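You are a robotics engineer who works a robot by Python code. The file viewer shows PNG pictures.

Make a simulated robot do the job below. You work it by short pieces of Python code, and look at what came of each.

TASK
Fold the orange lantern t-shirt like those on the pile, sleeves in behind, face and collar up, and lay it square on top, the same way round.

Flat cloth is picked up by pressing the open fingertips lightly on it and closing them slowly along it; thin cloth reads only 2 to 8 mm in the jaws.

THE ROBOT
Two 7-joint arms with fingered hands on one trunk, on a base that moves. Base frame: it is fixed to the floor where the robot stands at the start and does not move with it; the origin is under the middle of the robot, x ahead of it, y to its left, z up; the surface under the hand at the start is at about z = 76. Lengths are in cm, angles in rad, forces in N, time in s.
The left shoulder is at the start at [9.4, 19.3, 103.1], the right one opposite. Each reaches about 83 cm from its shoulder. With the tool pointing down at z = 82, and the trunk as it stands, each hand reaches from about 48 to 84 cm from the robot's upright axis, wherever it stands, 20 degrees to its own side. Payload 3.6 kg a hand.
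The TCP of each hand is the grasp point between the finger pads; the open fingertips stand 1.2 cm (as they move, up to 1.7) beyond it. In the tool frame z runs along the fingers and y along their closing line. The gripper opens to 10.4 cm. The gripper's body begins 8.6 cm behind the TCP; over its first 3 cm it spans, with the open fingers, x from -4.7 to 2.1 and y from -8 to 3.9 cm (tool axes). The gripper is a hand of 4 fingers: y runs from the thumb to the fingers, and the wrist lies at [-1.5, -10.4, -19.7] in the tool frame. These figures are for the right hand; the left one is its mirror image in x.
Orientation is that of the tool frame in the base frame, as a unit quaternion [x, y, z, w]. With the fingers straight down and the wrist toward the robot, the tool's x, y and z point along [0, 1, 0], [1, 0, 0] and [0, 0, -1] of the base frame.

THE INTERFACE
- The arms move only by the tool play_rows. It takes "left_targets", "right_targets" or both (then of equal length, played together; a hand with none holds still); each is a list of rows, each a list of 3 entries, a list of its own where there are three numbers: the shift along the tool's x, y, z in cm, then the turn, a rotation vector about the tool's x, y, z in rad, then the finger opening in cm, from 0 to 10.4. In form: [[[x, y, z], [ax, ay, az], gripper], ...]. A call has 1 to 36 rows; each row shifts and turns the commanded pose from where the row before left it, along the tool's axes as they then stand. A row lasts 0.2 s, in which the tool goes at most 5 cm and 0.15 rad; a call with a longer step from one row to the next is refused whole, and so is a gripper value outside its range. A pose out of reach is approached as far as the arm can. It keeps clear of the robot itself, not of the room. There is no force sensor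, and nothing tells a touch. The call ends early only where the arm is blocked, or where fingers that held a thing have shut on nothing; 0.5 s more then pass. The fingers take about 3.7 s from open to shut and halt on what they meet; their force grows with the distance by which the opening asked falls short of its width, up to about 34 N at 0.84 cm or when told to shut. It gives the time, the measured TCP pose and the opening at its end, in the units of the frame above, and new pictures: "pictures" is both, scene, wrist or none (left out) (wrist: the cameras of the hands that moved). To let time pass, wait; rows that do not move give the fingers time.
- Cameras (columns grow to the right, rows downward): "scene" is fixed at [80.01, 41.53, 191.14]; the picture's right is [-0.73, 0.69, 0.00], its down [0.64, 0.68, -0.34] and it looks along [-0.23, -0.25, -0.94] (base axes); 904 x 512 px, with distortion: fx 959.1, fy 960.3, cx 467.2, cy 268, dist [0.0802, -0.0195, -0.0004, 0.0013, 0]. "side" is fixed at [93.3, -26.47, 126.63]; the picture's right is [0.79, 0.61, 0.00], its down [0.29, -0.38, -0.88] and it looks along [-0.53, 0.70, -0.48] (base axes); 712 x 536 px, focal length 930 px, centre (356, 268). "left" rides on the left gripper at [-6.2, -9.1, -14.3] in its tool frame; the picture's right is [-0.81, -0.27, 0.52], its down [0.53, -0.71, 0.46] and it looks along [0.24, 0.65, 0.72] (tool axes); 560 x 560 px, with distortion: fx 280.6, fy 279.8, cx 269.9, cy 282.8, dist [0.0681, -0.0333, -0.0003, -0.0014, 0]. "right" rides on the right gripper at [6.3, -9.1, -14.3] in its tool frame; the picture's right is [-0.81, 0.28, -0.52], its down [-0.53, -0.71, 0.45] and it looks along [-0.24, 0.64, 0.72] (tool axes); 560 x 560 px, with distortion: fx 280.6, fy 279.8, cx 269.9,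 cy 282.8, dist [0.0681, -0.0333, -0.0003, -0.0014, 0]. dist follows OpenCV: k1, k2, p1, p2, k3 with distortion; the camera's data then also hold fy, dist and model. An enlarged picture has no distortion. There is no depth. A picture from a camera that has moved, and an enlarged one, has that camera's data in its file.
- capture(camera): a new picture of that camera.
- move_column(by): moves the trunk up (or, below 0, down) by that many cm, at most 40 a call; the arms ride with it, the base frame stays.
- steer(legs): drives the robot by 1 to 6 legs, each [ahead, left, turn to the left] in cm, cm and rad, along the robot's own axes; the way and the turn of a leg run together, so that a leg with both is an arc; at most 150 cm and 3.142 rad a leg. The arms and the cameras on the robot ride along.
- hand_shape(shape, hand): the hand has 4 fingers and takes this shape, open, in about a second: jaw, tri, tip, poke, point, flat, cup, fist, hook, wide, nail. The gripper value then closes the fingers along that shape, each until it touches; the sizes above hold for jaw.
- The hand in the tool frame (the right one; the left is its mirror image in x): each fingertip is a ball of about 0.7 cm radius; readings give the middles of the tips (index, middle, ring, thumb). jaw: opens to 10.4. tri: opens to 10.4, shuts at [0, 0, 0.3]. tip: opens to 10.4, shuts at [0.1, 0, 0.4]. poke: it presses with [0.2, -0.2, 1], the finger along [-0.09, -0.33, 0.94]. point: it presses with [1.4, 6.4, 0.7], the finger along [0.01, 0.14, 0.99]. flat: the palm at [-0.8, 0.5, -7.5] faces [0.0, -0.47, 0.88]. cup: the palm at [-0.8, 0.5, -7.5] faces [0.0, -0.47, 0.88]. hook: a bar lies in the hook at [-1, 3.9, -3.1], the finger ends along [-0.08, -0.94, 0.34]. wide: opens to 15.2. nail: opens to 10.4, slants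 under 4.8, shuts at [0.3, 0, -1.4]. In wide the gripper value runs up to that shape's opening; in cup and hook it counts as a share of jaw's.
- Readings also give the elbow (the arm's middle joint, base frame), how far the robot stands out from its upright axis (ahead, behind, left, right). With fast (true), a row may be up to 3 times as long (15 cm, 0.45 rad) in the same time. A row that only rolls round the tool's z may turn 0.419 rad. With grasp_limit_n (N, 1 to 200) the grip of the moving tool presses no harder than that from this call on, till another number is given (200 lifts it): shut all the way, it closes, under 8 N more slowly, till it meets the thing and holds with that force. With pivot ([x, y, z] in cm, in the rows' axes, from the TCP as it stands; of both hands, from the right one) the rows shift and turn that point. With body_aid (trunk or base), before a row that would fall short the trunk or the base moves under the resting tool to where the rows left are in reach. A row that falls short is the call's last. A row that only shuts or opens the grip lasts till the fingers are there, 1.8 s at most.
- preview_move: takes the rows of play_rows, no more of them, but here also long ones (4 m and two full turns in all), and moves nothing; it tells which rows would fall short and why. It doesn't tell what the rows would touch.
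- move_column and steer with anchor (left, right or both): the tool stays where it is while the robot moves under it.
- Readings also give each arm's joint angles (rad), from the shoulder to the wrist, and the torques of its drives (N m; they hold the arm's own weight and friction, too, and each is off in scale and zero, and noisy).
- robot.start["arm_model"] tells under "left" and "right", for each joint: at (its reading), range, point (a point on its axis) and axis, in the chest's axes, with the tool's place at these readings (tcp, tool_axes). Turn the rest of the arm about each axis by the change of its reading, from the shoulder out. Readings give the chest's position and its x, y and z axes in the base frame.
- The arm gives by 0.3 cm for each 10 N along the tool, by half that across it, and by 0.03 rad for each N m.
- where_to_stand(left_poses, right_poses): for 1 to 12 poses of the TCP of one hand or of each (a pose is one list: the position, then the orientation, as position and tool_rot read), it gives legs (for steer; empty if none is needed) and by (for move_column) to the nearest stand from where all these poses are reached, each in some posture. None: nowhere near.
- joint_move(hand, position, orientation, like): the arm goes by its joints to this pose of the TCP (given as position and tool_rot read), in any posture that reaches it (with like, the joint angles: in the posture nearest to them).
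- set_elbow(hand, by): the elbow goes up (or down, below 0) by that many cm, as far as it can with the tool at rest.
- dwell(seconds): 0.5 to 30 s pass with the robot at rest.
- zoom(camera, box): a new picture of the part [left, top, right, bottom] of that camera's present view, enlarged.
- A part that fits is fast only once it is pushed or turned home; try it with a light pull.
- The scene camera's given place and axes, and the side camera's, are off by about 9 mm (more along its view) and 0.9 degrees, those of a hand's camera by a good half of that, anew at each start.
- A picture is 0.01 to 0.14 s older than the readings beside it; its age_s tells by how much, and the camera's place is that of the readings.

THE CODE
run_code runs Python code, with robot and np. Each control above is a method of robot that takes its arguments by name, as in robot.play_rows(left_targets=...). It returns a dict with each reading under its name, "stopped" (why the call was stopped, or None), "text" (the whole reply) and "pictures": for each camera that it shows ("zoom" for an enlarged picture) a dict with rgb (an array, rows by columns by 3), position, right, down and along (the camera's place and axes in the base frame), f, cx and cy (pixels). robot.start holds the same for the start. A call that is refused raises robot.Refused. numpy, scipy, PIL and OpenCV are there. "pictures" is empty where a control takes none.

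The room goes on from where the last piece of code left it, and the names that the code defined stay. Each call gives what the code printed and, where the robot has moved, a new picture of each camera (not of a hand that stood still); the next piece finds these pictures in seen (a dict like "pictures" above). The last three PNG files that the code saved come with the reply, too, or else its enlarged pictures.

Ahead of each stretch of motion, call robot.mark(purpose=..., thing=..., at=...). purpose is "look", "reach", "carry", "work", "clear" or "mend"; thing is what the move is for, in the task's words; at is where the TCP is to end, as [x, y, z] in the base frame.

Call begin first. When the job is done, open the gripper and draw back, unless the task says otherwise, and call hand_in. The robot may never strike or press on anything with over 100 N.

Request:
begin()

```text
The code runs in /workdir/runs/start0.
t: 0.0
left_position: [45.97, 35.64, 99.03]
left_tool_rot: [0.707, 0.707, -0.001, 0.0]
left_opening: 10.38
left_shape: jaw
left_fingertips: [[-0.68, 5.73, 0.32], [1.06, 5.86, 0.41], [2.67, 6.02, 0.07], [0.04, -5.94, 0.17]]
left_joint angles: [1.497, 1.353, -0.19, 2.086, 1.401, -1.703, 0.548]
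left_joint torques: [7.45, 6.78, 5.71, -0.28, -0.27, 0.53, 0.08]
left_elbow: [16.8, 49.6, 100.5]
right_position: [50.98, -2.69, 99.44]
right_tool_rot: [0.706, 0.708, 0.001, 0.001]
right_opening: 10.38
right_shape: jaw
right_fingertips: [[0.59, 5.71, 0.38], [-1.06, 5.91, 0.35], [-2.82, 5.88, -0.01], [0.03, -5.82, 0.17]]
right_joint angles: [2.51, 0.51, -1.372, 1.969, -1.838, 1.707, -1.733]
right_joint torques: [15.35, 0.66, 6.71, -2.3, -0.97, -0.05, 0.05]
right_elbow: [36.6, -32.0, 112.21]
trunk travel left (down, up): [-25.8, 27.8]
robot x, y, heading: [0.17, -0.03, -0.001]
stands out: [59.0, 29.0, 57.0, 38.0]
chest position: [7.82, 0.0, 104.25]
chest axes: [[0.8056, 0.0, -0.5925], [0.0, 1.0, 0.0], [0.5925, 0.0, 0.8056]]
at 0 s; pictures: scene, right, left, side
```

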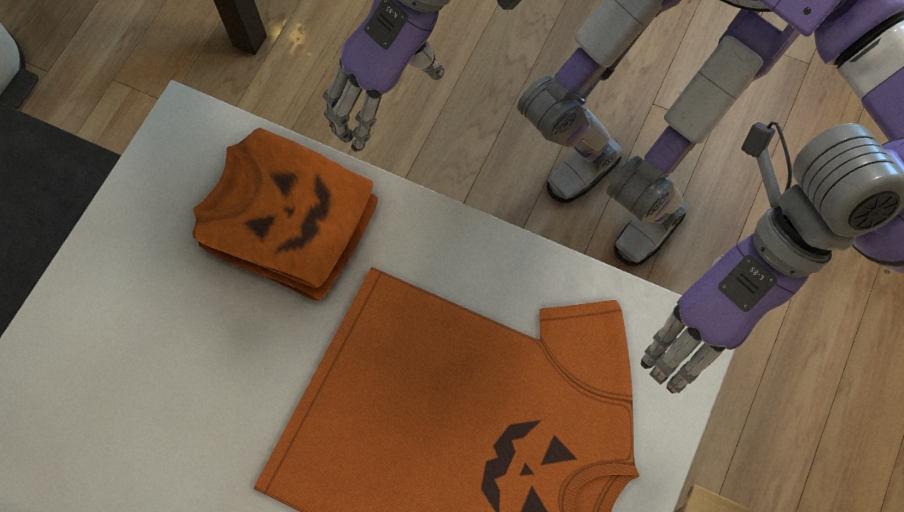

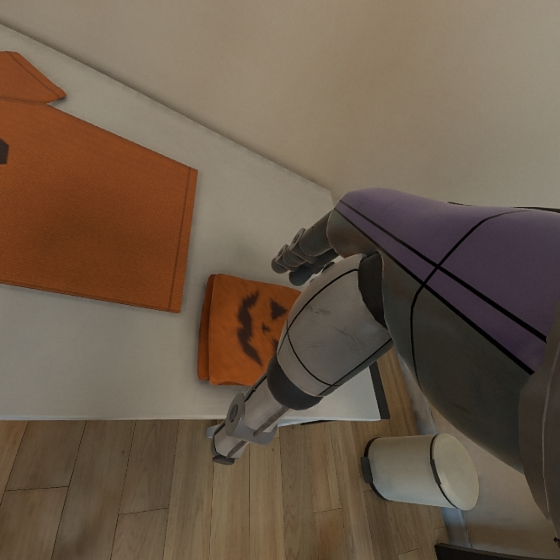

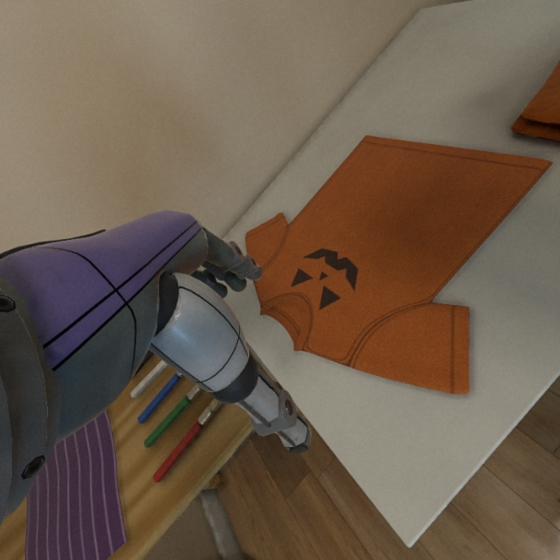

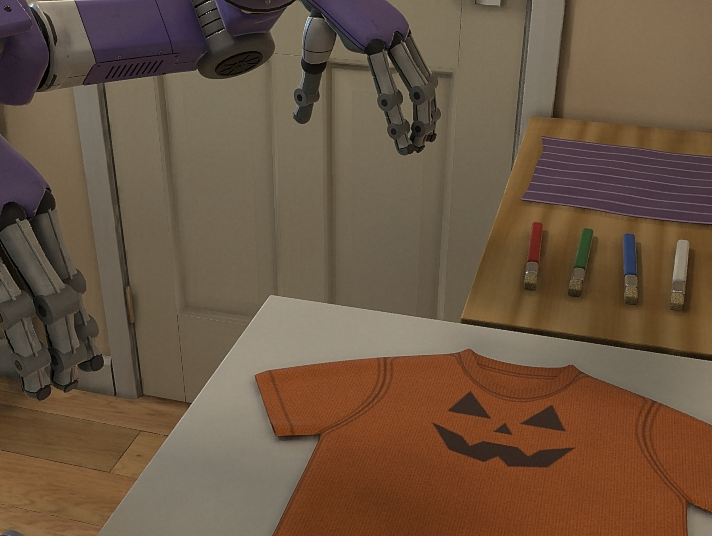

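```python
import numpy as np, cv2
from PIL import Image
S=robot.start
print(S.keys())
for k,v in S['pictures'].items():
    print(k,{a:(b if a!='rgb' else b.shape) for a,b in v.items()})
print(S['arm_model'])
print(S['text'])
```

```text
dict_keys(['stopped', 'text', 't', 'left_position', 'left_tool_rot', 'left_opening', 'left_shape', 'left_fingertips', 'left_joint angles', 'left_joint torques', 'left_elbow', 'right_position', 'right_tool_rot', 'right_opening', 'right_shape', 'right_fingertips', 'right_joint angles', 'right_joint torques', 'right_elbow', 'trunk travel left (down, up)', 'robot x, y, heading', 'stands out', 'chest position', 'chest axes', 'pictures', 'arm_model'])
scene {'position': array([ 80.01,  41.53, 191.14]), 'right': array([-0.7278,  0.6857,  0.    ]), 'down': array([ 0.6444,  0.684 , -0.3419]), 'along': array([-0.2344, -0.2488, -0.9397]), 'f': 959.1, 'cx': 467.2, 'cy': 268.0, 'fy': 960.3, 'dist': array([ 0.0802, -0.0195, -0.0004,  0.0013,  0.    ]), 'model': 'radial', 'age_s': 0.02, 'rgb': (512, 904, 3)}
right {'position': array([ 41.77,   3.56, 113.94]), 'right': array([ 0.2755, -0.8097,  0.518 ]), 'down': array([-0.7105, -0.5345, -0.4576]), 'along': array([ 0.6474, -0.242 , -0.7227]), 'f': 280.6, 'cx': 269.9, 'cy': 282.8, 'fy': 279.8, 'dist': array([ 0.0681, -0.0333, -0.0003, -0.0014,  0.    ]), 'model': 'radial', 'age_s': 0.04, 'rgb': (560, 560, 3)}
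left {'position': array([ 36.72,  29.47, 113.35]), 'right': array([-0.2738, -0.8111, -0.517 ]), 'down': array([-0.7136,  0.5317, -0.4563]), 'along': array([ 0.645 ,  0.244 , -0.7242]), 'f': 280.6, 'cx': 269.9, 'cy': 282.8, 'fy': 279.8, 'dist': array([ 0.0681, -0.0333, -0.0003, -0.0014,  0.    ]), 'model': 'radial', 'age_s': 0.021, 'rgb': (560, 560, 3)}
side {'position': array([ 93.3 , -26.47, 126.63]), 'right': array([0.7944, 0.6074, 0.    ]), 'down': array([ 0.2895, -0.3787, -0.8791]), 'along': array([-0.534 ,  0.6983, -0.4767]), 'f': 930.4, 'cx': 356.0, 'cy': 268.0, 'age_s': 0.031, 'rgb': (536, 712, 3)}
{'left': {'at': [1.49802, 1.35228, -0.18972, 2.08514, 1.4015, -1.70414, 0.54856], 'range': [[-1.15192, 2.96706], [-0.40143, 2.56563], [-2.56563, 2.56563], [0.03491, 2.51327], [-2.86234, 2.86234], [-2.00713, 2.00713], [-3.00197, 3.00197]], 'point': [[2.0, 12.46, 0.0], [2.0, 19.26, 0.0], [4.02, 28.4, -0.15], [9.49, 49.6, 2.32], [11.47, 47.27, 11.49], [13.73, 37.17, 28.12], [19.0, 37.16, 26.54]], 'axis': [[0.0, -1.0, 0.0], [0.0728, 0.0, 0.9973], [-0.2161, -0.9762, 0.0158], [0.9425, -0.2128, -0.2578], [-0.1157, 0.5158, -0.8489], [-0.1504, -0.8539, -0.4983], [-0.9577, 0.0008, 0.2877]], 'slides': [False, False, False, False, False, False, False], 'tcp': [33.83, 35.64, 18.4], 'tool_axes': [[0.0004, 1.0, -0.0014], [0.8062, 0.0005, 0.5917], [0.5917, -0.0013, -0.8062]]}, 'right': {'at': [2.50891, 0.51051, -1.372, 1.96943, -1.83731, 1.70746, -1.73259], 'range': [[-1.15192, 2.96706], [-0.40143, 2.56563], [-2.56563, 2.56563], [0.03491, 2.51327], [-2.86234, 2.86234], [-2.00713, 2.00713], [-3.00197, 3.00197]], 'point': [[2.0, -12.46, 0.0], [2.0, -19.26, 0.0], [6.83, -23.83, 6.59], [18.46, -32.01, 23.42], [19.19, -23.34, 27.64], [17.51, -4.19, 31.37], [22.78, -4.19, 29.8]], 'axis': [[0.0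, -1.0, 0.0], [0.8064, 0.0, -0.5913], [0.5159, -0.4885, 0.7037], [-0.8476, -0.1724, 0.5018], [-0.0861, 0.9779, 0.1905], [-0.2819, 0.1595, -0.9461], [0.9584, 0.0006, -0.2854]], 'slides': [False, False, False, False, False, False, False], 'tcp': [37.62, -2.68, 21.69], 'tool_axes': [[-0.001, 1.0, -0.0014], [0.8047, 0.0017, 0.5936], [0.5936, -0.0006, -0.8047]]}}
t: 0.0
left_position: [45.97, 35.64, 99.03]
left_tool_rot: [0.707, 0.707, -0.001, 0.0]
left_opening: 10.38
left_shape: jaw
left_fingertips: [[-0.68, 5.73, 0.32], [1.06, 5.86, 0.41], [2.67, 6.02, 0.07], [0.04, -5.94, 0.17]]
left_joint angles: [1.497, 1.353, -0.19, 2.086, 1.401, -1.703, 0.548]
left_joint torques: [7.45, 6.78, 5.71, -0.28, -0.27, 0.53, 0.08]
left_elbow: [16.8, 49.6, 100.5]
right_position: [50.98, -2.69, 99.44]
right_tool_rot: [0.706, 0.708, 0.001, 0.001]
right_opening: 10.38
right_shape: jaw
right_fingertips: [[0.59, 5.71, 0.38], [-1.06, 5.91, 0.35], [-2.82, 5.88, -0.01], [0.03, -5.82, 0.17]]
right_joint angles: [2.51, 0.51, -1.372, 1.969, -1.838, 1.707, -1.733]
right_joint torques: [15.35, 0.66, 6.71, -2.3, -0.97, -0.05, 0.05]
right_elbow: [36.6, -32.0, 112.21]
trunk travel left (down, up): [-25.8, 27.8]
robot x, y, heading: [0.17, -0.03, -0.001]
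stands out: [59.0, 29.0, 57.0, 38.0]
chest position: [7.82, 0.0, 104.25]
chest axes: [[0.8056, 0.0, -0.5925], [0.0, 1.0, 0.0], [0.5925, 0.0, 0.8056]]
at 0 s; pictures: none, as the robot has not moved
```

```python
z=robot.zoom(camera='scene',box=[170,100,400,320])
print({a:(b if a!='rgb' else b.shape) for a,b in z['pictures']['zoom'].items()})
z2=robot.zoom(camera='right',box=[170,250,330,410])
z3=robot.zoom(camera='left',box=[460,30,560,170])
```

```text
{'position': array([ 80.01,  41.53, 191.14]), 'right': array([-0.7278,  0.6857,  0.    ]), 'down': array([ 0.6444,  0.684 , -0.3419]), 'along': array([-0.2344, -0.2488, -0.9397]), 'f': 2243.7, 'cx': 875.8, 'cy': 391.3, 'age_s': 0.02, 'rgb': (513, 904, 3)}
at 0 s; pictures: 002_zoom.png, 003_zoom.png, 004_zoom.png
```

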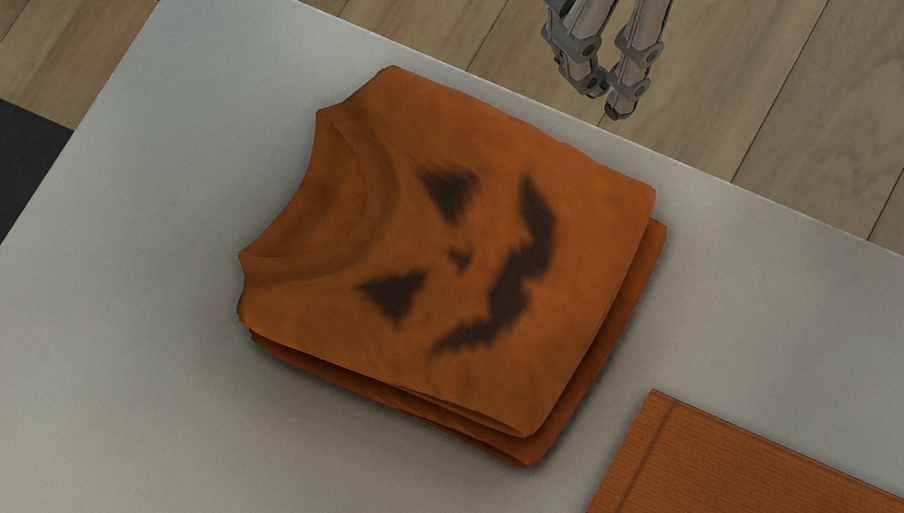

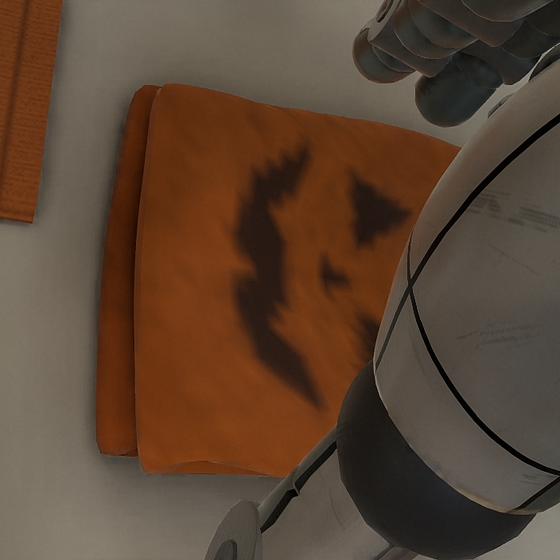

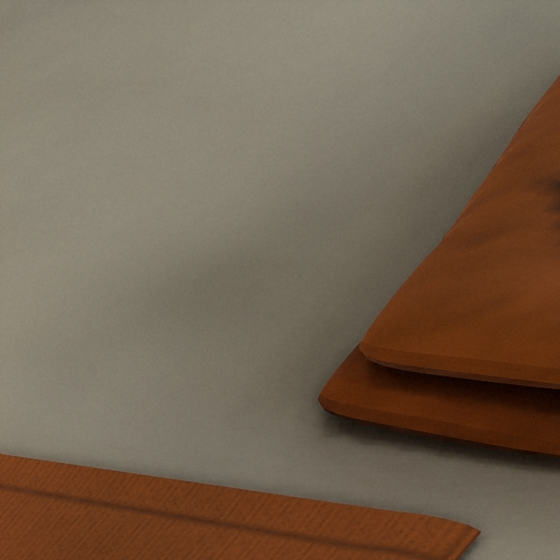

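```python
def campars(c):
    K=np.array([[c['f'],0,c['cx']],[0,c.get('fy',c['f']),c['cy']],[0,0,1.]])
    d=np.array(c.get('dist',np.zeros(5)),float)
    R=np.array([c['right'],c['down'],c['along']],float)
    return K,d,R,np.array(c['position'],float)
def ray(c,uv):
    K,d,R,p=campars(c)
    n=cv2.undistortPoints(np.array(uv,float).reshape(-1,1,2),K,d).reshape(-1,2)
    v=np.c_[n,np.ones(len(n))]@R
    return p,v/np.linalg.norm(v,axis=1,keepdims=True)
def bp(c,uv,z=76.):
    p,v=ray(c,uv)
    return p+v*((z-p[2])/v[:,2])[:,None]
def proj(c,P):
    K,d,R,p=campars(c)
    Q=(np.array(P,float).reshape(-1,3)-p)@R.T
    x=Q[:,0]/Q[:,2];y=Q[:,1]/Q[:,2]
    r2=x*x+y*y
    k=1+d[0]*r2+d[1]*r2**2+d[4]*r2**3
    xd=x*k+2*d[2]*x*y+d[3]*(r2+2*x*x); yd=y*k+d[2]*(r2+2*y*y)+2*d[3]*x*y
    uv=np.c_[K[0,0]*xd+K[0,2],K[1,1]*yd+K[1,2]]
    uv[(Q[:,2]<=0)|(r2>2.6)]=-1e4
    return uv
def tri(obs):
    A=np.zeros((3,3));b=np.zeros(3);rs=[]
    for c,uv in obs:
        p,v=ray(c,[uv]);v=v[0];M=np.eye(3)-np.outer(v,v);A+=M;b+=M@p;rs.append((p,M))
    X=np.linalg.solve(A,b)
    return X,[float(np.linalg.norm(M@(X-p))) for p,M in rs]
def ortho(c,z=76.,xr=(20,100),yr=(-50,50),s=10,grid=True,pts=None):
    # picture: up=+x, left=+y
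    xs=xr[1]-np.arange(int((xr[1]-xr[0])*s))/s; ys=yr[1]-np.arange(int((yr[1]-yr[0])*s))/s
    X,Y=np.meshgrid(xs,ys,indexing='ij')
    uv=proj(c,np.c_[X.ravel(),Y.ravel(),np.full(X.size,z)]).astype(np.float32)
    im=cv2.remap(np.ascontiguousarray(c['rgb']),uv[:,0].reshape(X.shape),uv[:,1].reshape(X.shape),cv2.INTER_CUBIC)
    im=np.clip(im.astype(float)*1.35,0,255).astype(np.uint8)
    if grid:
        ov=im.copy()
        for x in range(int(np.ceil(xr[0]/5)*5),int(xr[1])+1,5):
            r=int(round((xr[1]-x)*s)); cv2.line(ov,(0,r),(im.shape[1],r),(0,255,255) if x%10==0 else (160,200,200),1)
        for y in range(int(np.ceil(yr[0]/5)*5),int(yr[1])+1,5):
            q=int(round((yr[1]-y)*s)); cv2.line(ov,(q,0),(q,im.shape[0]),(0,255,255) if y%10==0 else (160,200,200),1)
        im=cv2.addWeighted(ov,0.3,im,0.7,0)
        for x in range(int(np.ceil(xr[0]/10)*10),int(xr[1])+1,10):
            cv2.putText(im,str(x),(2,int((xr[1]-x)*s)-2),cv2.FONT_HERSHEY_SIMPLEX,0.45,(255,255,0),1)
        for y in range(int(np.ceil(yr[0]/10)*10),int(yr[1])+1,10):
            cv2.putText(im,str(y),(int((yr[1]-y)*s)+2,12),cv2.FONT_HERSHEY_SIMPLEX,0.45,(255,255,0),1)
    if pts is not None:
        for p in pts: cv2.circle(im,(int((yr[1]-p[1])*s),int((xr[1]-p[0])*s)),3,(0,255,0),-1)
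    return im
def save(im,n): Image.fromarray(im).save(n)
P0=S['pictures']
save(ortho(P0['scene']),'o_scene.png');save(ortho(P0['left']),'o_left.png');save(ortho(P0['right']),'o_right.png')
np.set_printoptions(precision=2,suppress=True)
print('hem near',tri([(P0['scene'],(373,267)),(P0['left'],(553,162)),(P0['right'],(180,313))]))
print('hem far',tri([(P0['scene'],(254,488)),(P0['left'],(366,135)),(P0['right'],(198,169))]))
print('table corner',tri([(P0['left'],(410,547)),(P0['side'],(271,295))]))
print('sleeve tip',tri([(P0['scene'],(617,299)),(P0['left'],(469,394)),(P0['side'],(255,374))]))
print('sleeve low',tri([(P0['scene'],(540,308)),(P0['left'],(470,306)),(P0['side'],(277,436))]))
print('collar',tri([(P0['scene'],(639,476)),(P0['left'],(295,350)),(P0['side'],(469,348))]))
```

```text
hem near (array([60.38,  2.47, 77.09]), [0.6176180083961805, 0.09421496445348708, 0.6771255379956926])
hem far (array([88.19, 13.29, 77.05]), [0.7928519911306782, 0.8307908280332517, 0.6775367068864663])
table corner (array([32.6 , 38.3 , 75.46]), [0.45300401643996907, 0.45300401643997373])
sleeve tip (array([41.17, 26.36, 75.68]), [1.044865363119338, 0.935781472367007, 0.5599452206615227])
sleeve low (array([49.07, 20.52, 75.91]), [1.049634344341047, 0.8614196927993303, 0.6082471215264481])
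collar (array([55.05, 42.83, 75.59]), [1.236283317061527, 1.0860367794361971, 0.6078192446361615])
at 0 s; pictures: o_scene.png, o_left.png, o_right.png
```

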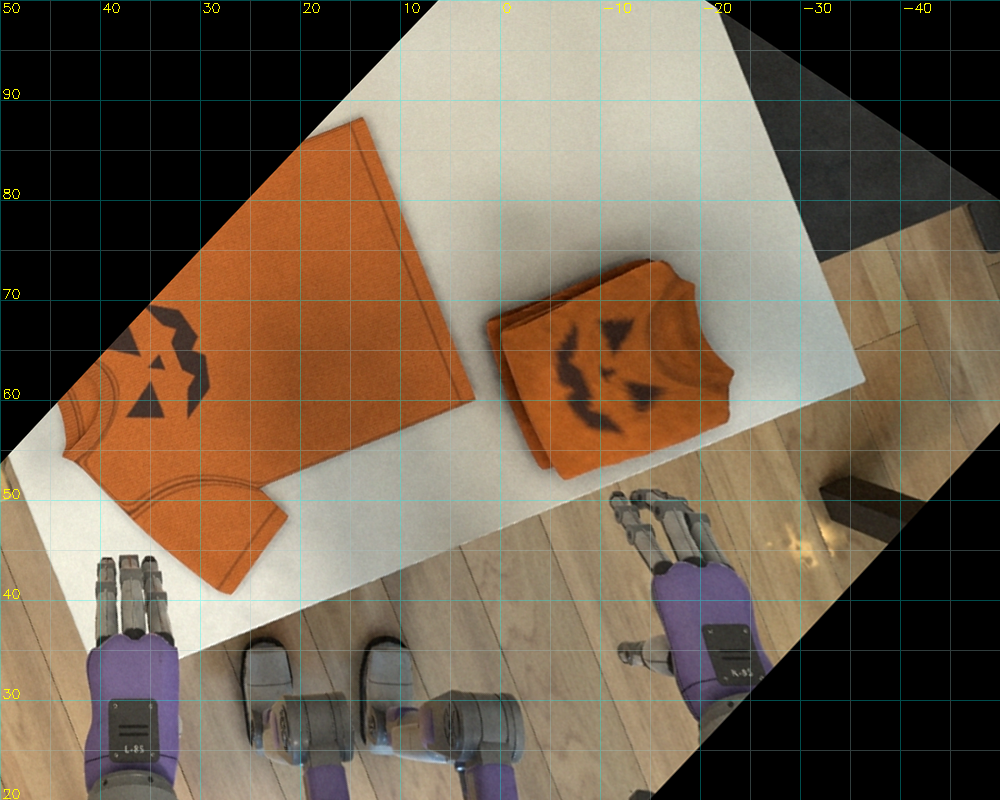

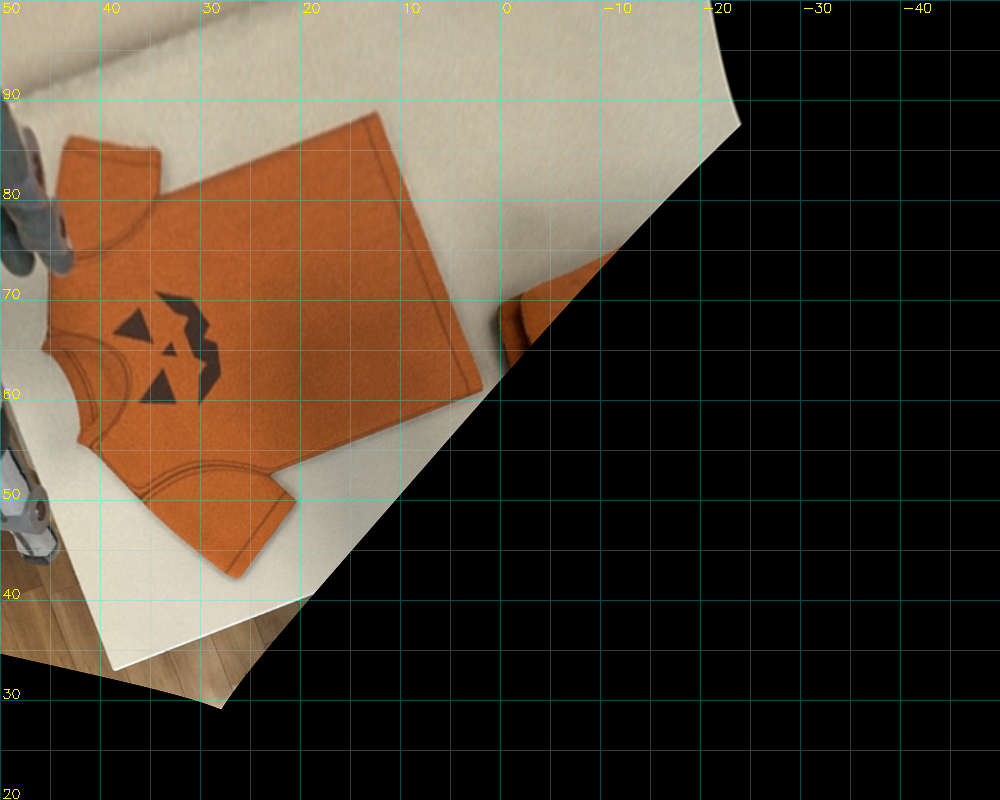

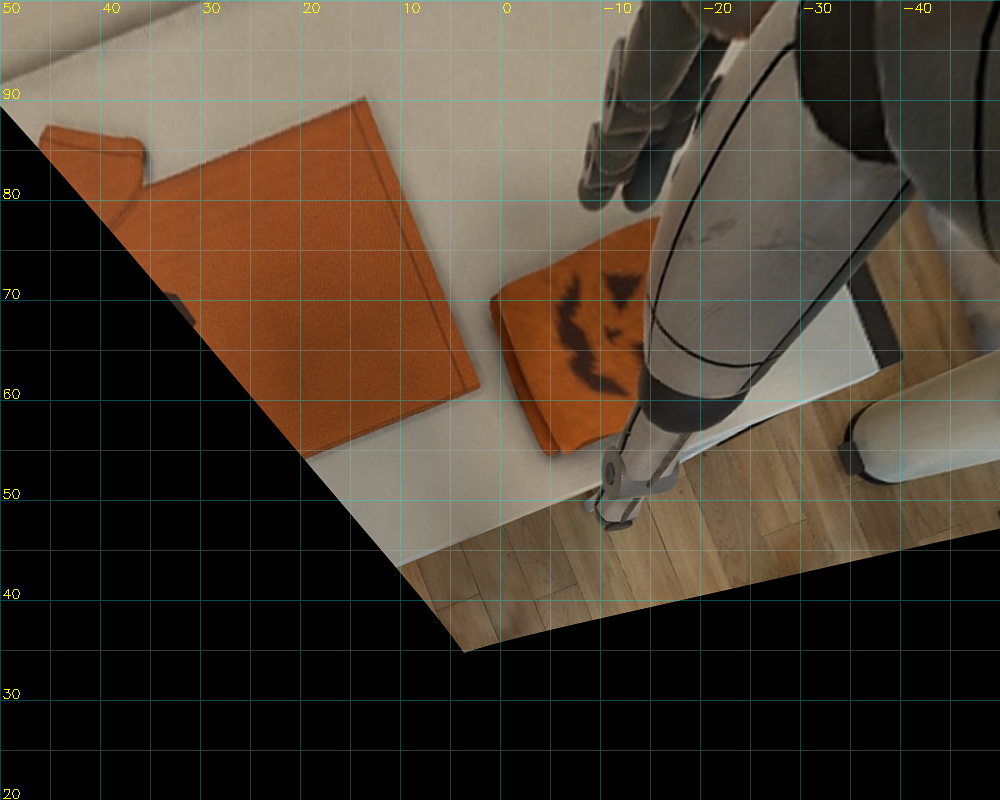

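```python
za=robot.zoom(camera='side',box=[440,320,600,440])['pictures']['zoom']
zb=robot.zoom(camera='side',box=[240,340,400,460])['pictures']['zoom']
zc=robot.zoom(camera='scene',box=[290,220,440,305])['pictures']['zoom']
```

```text
at 0 s; pictures: 005_zoom.png, 006_zoom.png, 007_zoom.png
```

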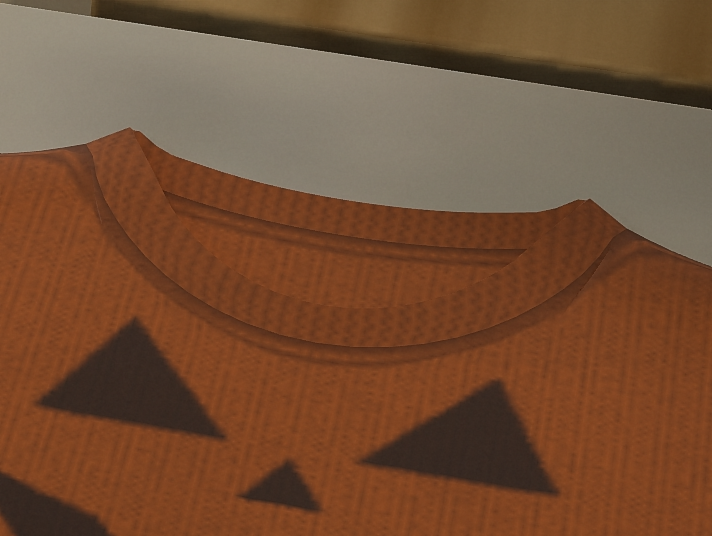

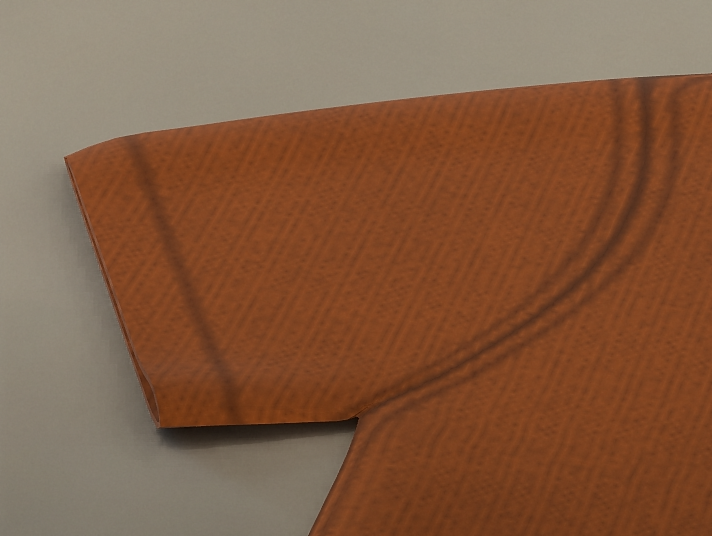

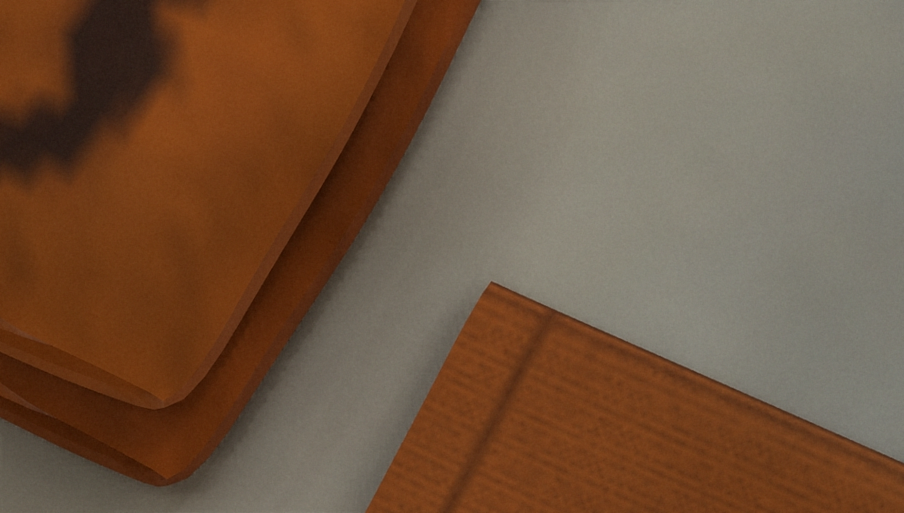

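```python
def crop(c,box,k=4,name=None,step=20):
    l,t,r,b=box
    im=cv2.resize(c['rgb'][t:b,l:r],None,fx=k,fy=k,interpolation=cv2.INTER_CUBIC)
    im=np.clip(im.astype(float)*1.3,0,255).astype(np.uint8)
    for x in range((l//step+1)*step,r,step):
        q=int((x-l+0.5)*k); cv2.line(im,(q,0),(q,8),(255,255,0),1); cv2.putText(im,str(x),(q-12,20),0,0.4,(255,255,0),1)
    for y in range((t//step+1)*step,b,step):
        q=int((y-t+0.5)*k); cv2.line(im,(0,q),(8,q),(255,255,0),1); cv2.putText(im,str(y),(10,q+4),0,0.4,(255,255,0),1)
    if name: save(im,name)
    return im
crop(P0['left'],(230,110,560,410),3,'a.png');crop(P0['right'],(0,30,400,430),2,'b.png');crop(P0['scene'],(440,280,740,512),3,'c.png')
print(robot.capture(camera='scene')['text'][:200])
```

```text
taken
at 0 s; pictures: a.png, b.png, c.png
```

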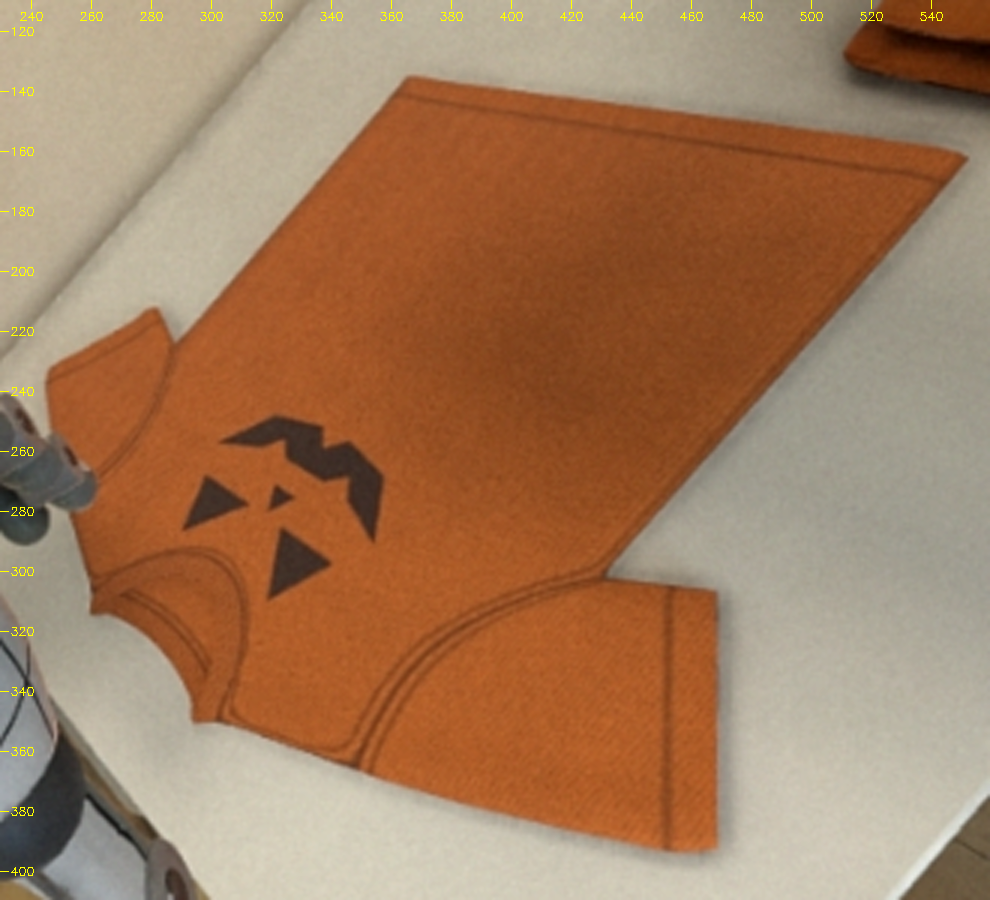

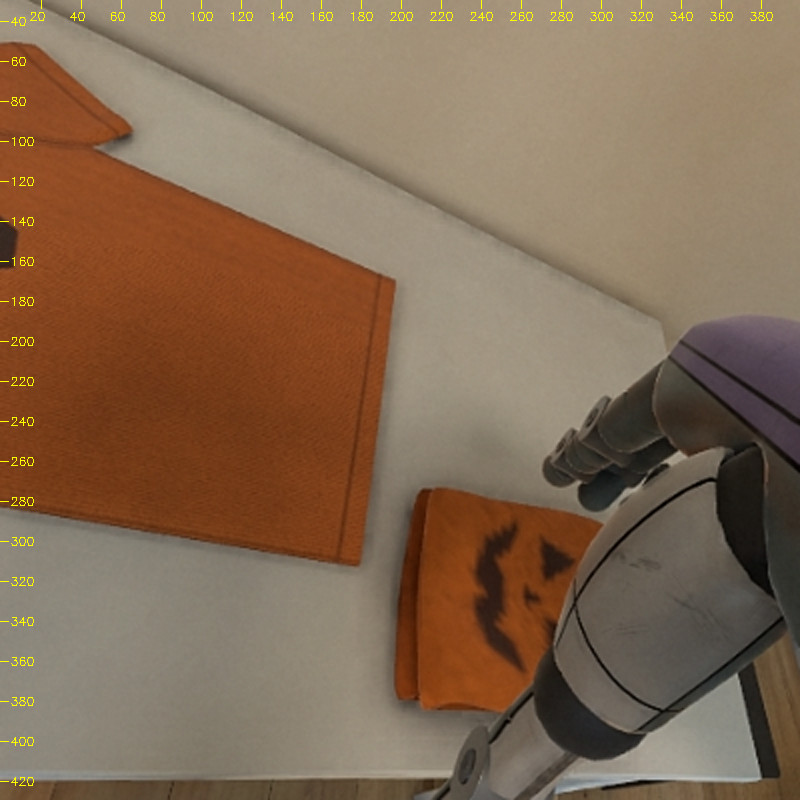

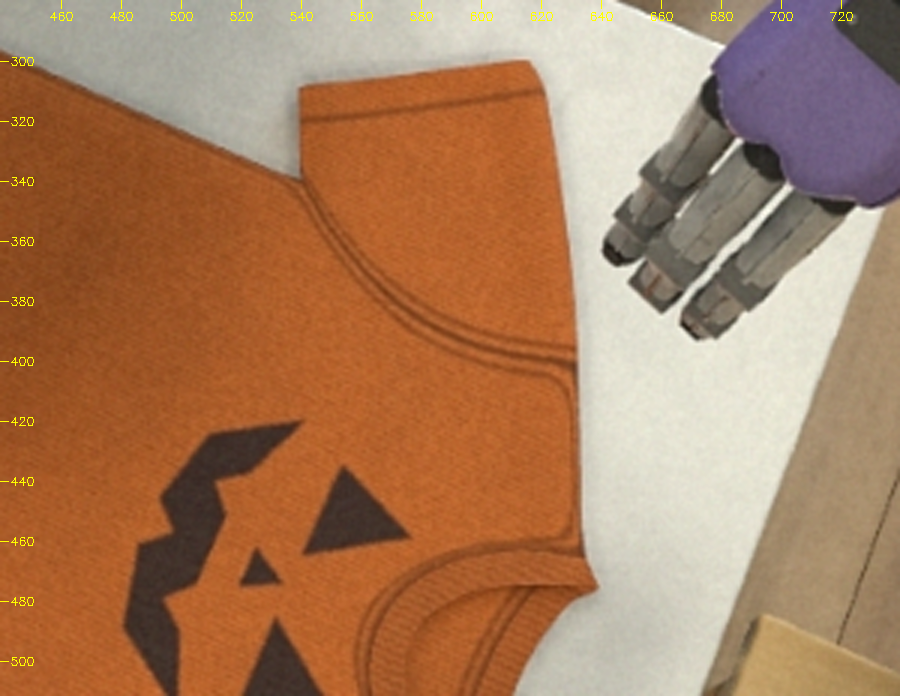

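```python
from scipy.spatial.transform import Rotation as Rot
def tips(r,h):
    R=Rot.from_quat(r[h+'_tool_rot']).as_matrix()
    return np.array(r[h+'_position'])+np.array(r[h+'_fingertips'])@R.T
def zoomtips(cam,box,r,name):
    z=robot.zoom(camera=cam,box=box)['pictures']['zoom']
    im=np.clip(z['rgb'].astype(float)*1.5,0,255).astype(np.uint8)
    for h in('left','right'):
        T=tips(r,h)
        for p,uv in zip(T,proj(z,T)):
            d=(p-z['position'])@z['along']
            if 0<uv[0]<im.shape[1] and 0<uv[1]<im.shape[0]:
                cv2.circle(im,(int(uv[0]),int(uv[1])),int(0.7*z['f']/d),(0,255,0),1); print(name,h,p,uv)
    save(im,name);return z
z_sl=zoomtips('side',[280,40,460,175],S,'a.png')
z_sr=zoomtips('side',[0,300,150,412],S,'b.png')
z_cr=zoomtips('scene',[290,50,470,160],S,'c.png')
```

```text
a.png left [51.7  34.96 98.7 ] [500.74 398.14]
a.png left [51.83 36.7  98.61] [551.38 380.73]
a.png left [51.99 38.31 98.95] [599.2 347.1]
a.png left [40.03 35.68 98.87] [103.  273.4]
b.png right [56.69 -2.08 99.08] [421.99 240.18]
b.png right [56.89 -3.73 99.11] [312.07 310.35]
b.png right [56.87 -5.49 99.47] [169.18 356.07]
c.png right [56.69 -2.08 99.08] [293.88 431.5 ]
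c.png right [56.89 -3.73 99.11] [239.89 389.48]
c.png right [56.87 -5.49 99.47] [188.77 331.58]
c.png right [45.16 -2.68 99.25] [648.76 109.71]
at 0 s; pictures: a.png, b.png, c.png
```

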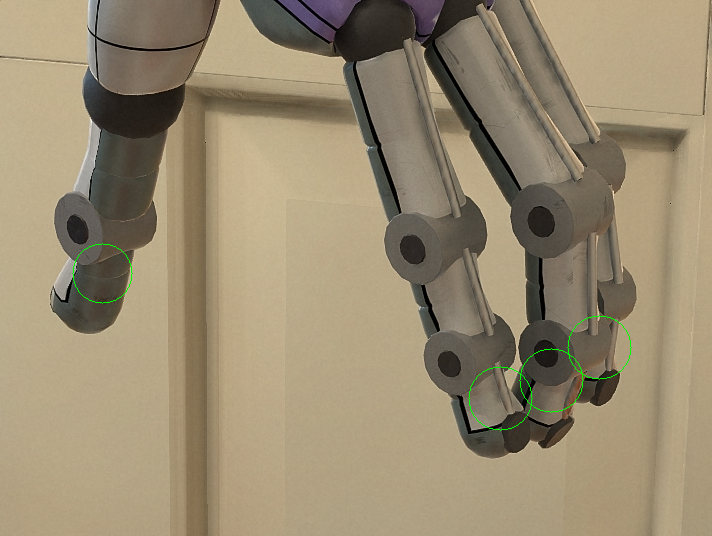

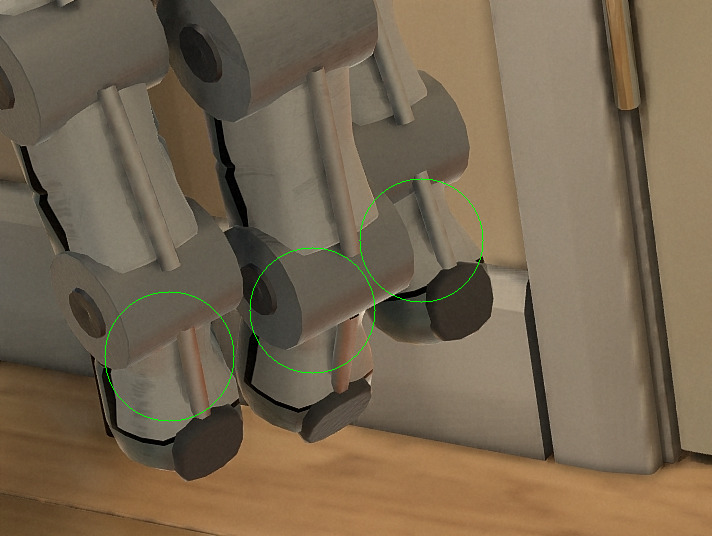

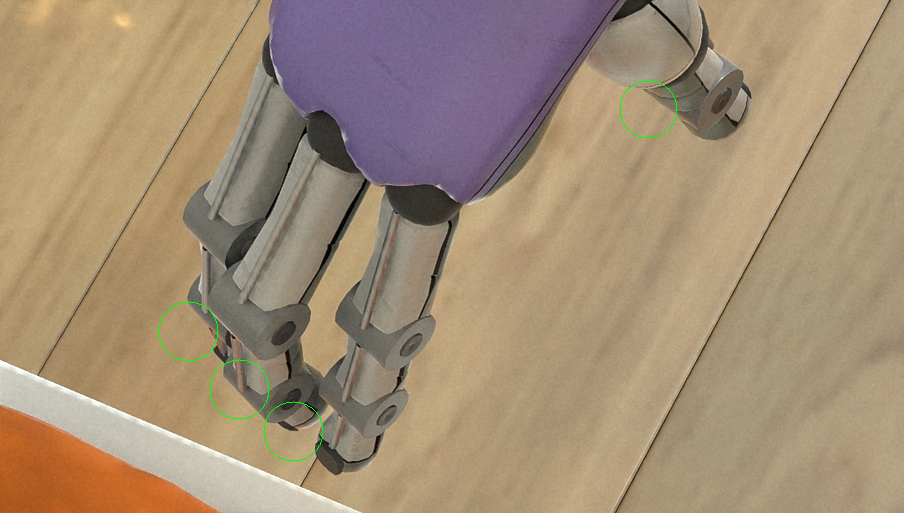

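```python
from scipy.optimize import least_squares
def z2o(z,c,uv):
    p,v=ray(z,[uv]); return tuple(proj(c,p+v*50)[0])
zp=z['pictures']['zoom'] if 'pictures' in z else z
zr=z2['pictures']['zoom']; zl=z3['pictures']['zoom']
sd=lambda zz,uv:z2o(zz,P0['side'],uv); sc=lambda zz,uv:z2o(zz,P0['scene'],uv)
rr=lambda uv:z2o(zr,P0['right'],uv); ll=lambda uv:z2o(zl,P0['left'],uv)
OBS={
'hemN':dict(scene=sc(zc,(491,283)),left=ll((481,529)),right=rr((34,222))),
'hemF':dict(scene=(254,488),left=(365.5,135),right=(197,169.5)),
'pitN':dict(scene=(539.7,339),left=(431,302),side=sd(zb,(358,417))),
'slLoN':dict(scene=(539.3,308.3),left=(468.3,306.3),side=sd(zb,(158,427))),
'slTipN':dict(scene=(616.5,299.5),left=(468,392.5),side=sd(zb,(65,157))),
'colN':dict(scene=(639,475.5),left=(294,350),side=sd(za,(131,128))),
'colF':dict(left=(260,314),side=sd(za,(587,199))),
'e1':dict(scene=(576.5,458.7),left=(318.7,309.7),side=sd(za,(136,316))),
'e2':dict(scene=(554,434.5),left=(340,297.3),side=sd(za,(36,403))),
'e3':dict(scene=(540,464),left=(323.5,285),side=sd(za,(228,439))),
'e4':dict(left=(290,286),side=sd(za,(499,378))),
'e5':dict(scene=(531.3,485),left=(312.5,277.7),side=sd(za,(358,463))),
'e6':dict(left=(298,268),side=sd(za,(559,494))),
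'm1':dict(scene=(541,419.5),left=(354.3,290.7),side=(432,422)),
'm2':dict(left=(302,257),side=(575,447)),
'pitF':dict(left=(287.5,224),right=(46.5,103),side=(688,503)),
'slLoF':dict(left=(281.5,212),right=(66,96)),
'slTipF':dict(left=(245.5,233),right=(15,51)),
'tNL':dict(left=(410,547),side=(271,295)),
'tNR':dict(scene=(171,80),right=(380,418.5)),
'tFR':dict(left=(421,8),right=(330,190)),
'pileM1':dict(scene=sc(zp,(524,173)),right=rr((322,410))),
'pileM2':dict(scene=sc(zp,(429,355)),right=rr((310,145))),
'pileNose':dict(scene=sc(zp,(460,260)),right=rr((331,277))),
'pileEye':dict(scene=sc(zp,(400,328)),right=rr((353,174))),
'pileFL':dict(scene=sc(zp,(530,434)),right=rr((165,86)),left=ll((362,352))),
'pileNL':dict(scene=sc(zp,(655,190)),right=rr((143,470))),
'pile2FL':dict(scene=sc(zp,(532,465)),right=rr((138,88)),left=ll((320,402))),
}
TL=tips(S,'left');TR=tips(S,'right')
ANCH=[('side',TL[3],sd(z_sl,(87,302))),('side',TL[0],sd(z_sl,(491,427))),('side',TL[1],sd(z_sl,(541,418))),('side',TL[2],sd(z_sl,(590,378))),
('side',TR[0],sd(z_sr,(432,287))),('side',TR[1],sd(z_sr,(307,374))),('side',TR[2],sd(z_sr,(174,417))),
('scene',TR[0],sc(z_cr,(350,443))),('scene',TR[3],sc(z_cr,(717,110))),('scene',TL[0],(646.8,360.5)),('scene',TL[2],(672.8,385.5))]
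CN=['scene','side','left','right']
def adj(c,d):
    # d: shift (camera axes) and turn (camera axes)
    R=np.array([c['right'],c['down'],c['along']],float)
    R2=Rot.from_rotvec(d[3:]).as_matrix()@R
    o=dict(c);o['position']=np.array(c['position'])+d[:3]@R;o['right'],o['down'],o['along']=R2
    return o
names=list(OBS)
X0=np.array([tri([(P0[c],uv) for c,uv in OBS[n].items()])[0] for n in names])
def res(x):
    D=x[:24].reshape(4,6);X=x[24:].reshape(-1,3);C={n:adj(P0[n],D[i]) for i,n in enumerate(CN)}
    r=[]
    for i,n in enumerate(CN):
        s=(0.6,0.010) if i<2 else (0.33,0.0055)
        r+=list(D[i,:3]/s[0])+list(D[i,3:]/s[1])
    for j,n in enumerate(names):
        w=1.6 if n.startswith('pile') or n in('slTipF','slLoF','tFR') else 0.8
        for c,uv in OBS[n].items(): r+=list((proj(C[c],X[j])[0]-uv)/w)
    for c,p,uv in ANCH: r+=list((proj(C[c],p)[0]-uv)/2.0)
    zt=[X[names.index(n),2] for n in('tNL','tNR','tFR')]
    r+=[(zt[0]-zt[1])/0.1,(zt[0]-zt[2])/0.15]
    zs=np.array([X[names.index(n),2] for n in('hemN','hemF','pitN','pitF','e1','e2','e3','e4','e5','e6','m1','m2')])
    r+=list((zs-zs.mean())/0.15)+[(zs.mean()-zt[0]-0.6)/0.3]
    return np.array(r)
sol=least_squares(res,np.r_[np.zeros(24),X0.ravel()],loss='soft_l1')
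DC=dict(zip(CN,sol.x[:24].reshape(4,6)));XP=dict(zip(names,sol.x[24:].reshape(-1,3)))
np.set_printoptions(precision=3,suppress=True)
print(sol.cost,np.abs(sol.fun).max());print(DC)
for n in names:print(n,XP[n])
cov=np.linalg.inv(sol.jac.T@sol.jac);print('sd e1',np.sqrt(np.diag(cov))[24+3*7:24+3*8])
```

```text
19.227257307850415 2.4538606077076426
{'scene': array([-0.414,  0.048,  0.858, -0.003,  0.01 , -0.008]), 'side': array([-0.117, -0.966, -0.519,  0.004, -0.005,  0.004]), 'left': array([ 0.125, -0.254, -0.81 ,  0.003,  0.001,  0.005]), 'right': array([ 0.145,  0.275,  0.75 ,  0.01 , -0.004, -0.002])}
hemN [60.946  1.167 76.363]
hemF [88.988 12.253 76.381]
pitN [52.292 22.636 76.321]
slLoN [49.617 19.857 76.529]
slTipN [41.841 25.629 76.297]
colN [55.579 42.122 76.219]
colF [64.909 45.721 76.27 ]
e1 [59.461 35.86  76.403]
e2 [59.396 32.071 76.424]
e3 [63.038 33.386 76.423]
e4 [66.425 38.542 76.433]
e5 [65.455 34.368 76.394]
e6 [69.038 35.917 76.392]
m1 [59.195 29.769 76.425]
m2 [70.673 34.377 76.423]
pitF [80.682 33.826 76.25 ]
slLoF [84.787 33.818 76.173]
slTipF [86.251 43.1   76.366]
tNL [32.446 38.224 75.865]
tNR [ 62.589 -38.121  75.868]
tFR [116.904 -17.042  75.881]
pileM1 [ 58.289 -11.789  79.759]
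pileM2 [68.867 -7.136 79.998]
pileNose [ 64.055 -10.521  79.214]
pileEye [68.972 -9.549 79.735]
pileFL [67.834 -0.339 79.186]
pileNL [53.544 -6.44  78.732]
pile2FL [68.611  0.323 77.214]
sd e1 [0.15  0.181 0.222]
at 0 s; pictures: none, as the robot has not moved
```

```python
O=(XP['tNL']+XP['tNR'])/2;ZT=75.87;O[2]=0
eB=XP['tNL']-XP['tNR'];eB[2]=0;eB/=np.linalg.norm(eB);eA=np.cross(eB,[0,0,1]);RT=np.array([eA,eB,[0,0,1]]).T
YAW=np.arctan2(eA[1],eA[0]);print(O,YAW)
def W(p): return O+np.array(p,float)@RT.T+[0,0,ZT]     # table -> base ; third = height over the table
def T(p): return (np.array(p,float)-O-[0,0,ZT])@RT
for n in names:print(n,T(XP[n]))
def fix(c,n): return adj(c,DC[n])
def orthoT(c,h=0.5,ar=(-5,62),br=(-45,45),s=11,pts=None,gain=1.35,grid=True):
    As=ar[1]-np.arange(int((ar[1]-ar[0])*s))/s; Bs=br[1]-np.arange(int((br[1]-br[0])*s))/s
    A,B=np.meshgrid(As,Bs,indexing='ij')
    uv=proj(c,W(np.c_[A.ravel(),B.ravel(),np.full(A.size,h)])).astype(np.float32)
    im=cv2.remap(np.ascontiguousarray(c['rgb']),uv[:,0].reshape(A.shape),uv[:,1].reshape(A.shape),cv2.INTER_CUBIC)
    im=np.clip(im.astype(float)*gain,0,255).astype(np.uint8)
    ov=im.copy()
    for a in range(int(np.ceil(ar[0]/5)*5),int(ar[1])+1,5):
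        r=int(round((ar[1]-a)*s)); cv2.line(ov,(0,r),(im.shape[1],r),(0,255,255),1)
    for b in range(int(np.ceil(br[0]/5)*5),int(br[1])+1,5):
        q=int(round((br[1]-b)*s)); cv2.line(ov,(q,0),(q,im.shape[0]),(0,255,255),1)
    if grid: im=cv2.addWeighted(ov,0.22,im,0.78,0)
    for a in range(int(np.ceil(ar[0]/5)*5),int(ar[1])+1,5): cv2.putText(im,str(a),(2,int((ar[1]-a)*s)+4),0,0.42,(255,255,0),1)
    for b in range(int(np.ceil(br[0]/5)*5),int(br[1])+1,5): cv2.putText(im,str(b),(int((br[1]-b)*s)-8,12),0,0.42,(255,255,0),1)
    if pts is not None:
        for p in pts: cv2.circle(im,(int((br[1]-p[1])*s),int((ar[1]-p[0])*s)),3,(0,255,0),-1)
    return im
save(orthoT(fix(P0['scene'],'scene')),'a.png');save(orthoT(fix(P0['left'],'left')),'b.png')
save(orthoT(fix(zp,'scene'),h=3.4,ar=(-3,27),br=(-35,0),s=25),'c.png')
print('robot',T([0.17,0,0]),'shoulders',T([9.4,19.3,103.1]),T([9.4,-19.3,103.1]))
print('TCPs',T(S['left_position']),T(S['right_position']))
# feet
print('toes',T(bp(fix(P0['scene'],'scene'),[(556,198),(626,262)],z=2)))
```

```text
[47.517  0.051  0.   ] 0.3760494157401152
hemN [12.9   -3.894  0.493]
hemF [43.053 -3.881  0.511]
pitN [12.735 19.253  0.451]
slLoN [ 9.227 17.65   0.659]
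slTipN [ 4.113 25.875  0.427]
colN [22.949 36.17   0.349]
colF [32.949 36.091  0.4  ]
e1 [24.26  28.92   0.533]
e2 [22.807 25.42   0.554]
e3 [26.678 25.306  0.553]
e4 [31.722 28.857  0.563]
e5 [29.287 25.331  0.524]
e6 [33.189 25.456  0.522]
m1 [21.775 23.353  0.555]
m2 [34.143 23.423  0.553]
pitF [43.251 19.235  0.38 ]
slLoF [47.066 17.72   0.303]
slTipF [51.836 25.816  0.496]
tNL [-0.    41.04  -0.005]
tNR [ -0.    -41.04   -0.002]
tFR [ 58.26  -41.381   0.011]
pileM1 [  5.671 -14.969   3.889]
pileM2 [ 17.218 -14.526   4.128]
pileNose [ 11.499 -15.907   3.344]
pileEye [ 16.429 -16.809   3.865]
pileFL [18.753 -7.824  3.316]
pileNL [ 3.221 -8.251  2.862]
pile2FL [19.719 -7.494  1.344]
robot [-44.058  17.34  -75.87 ] shoulders [-28.385  31.902  27.23 ] [-42.561  -4.001  27.23 ]
TCPs [11.631 33.67  23.16 ] [ 2.214 -3.821 23.57 ]
toes [[-38.762   5.433 -73.87 ]
 [-31.369  24.413 -73.87 ]]
at 0 s; pictures: a.png, b.png, c.png
```

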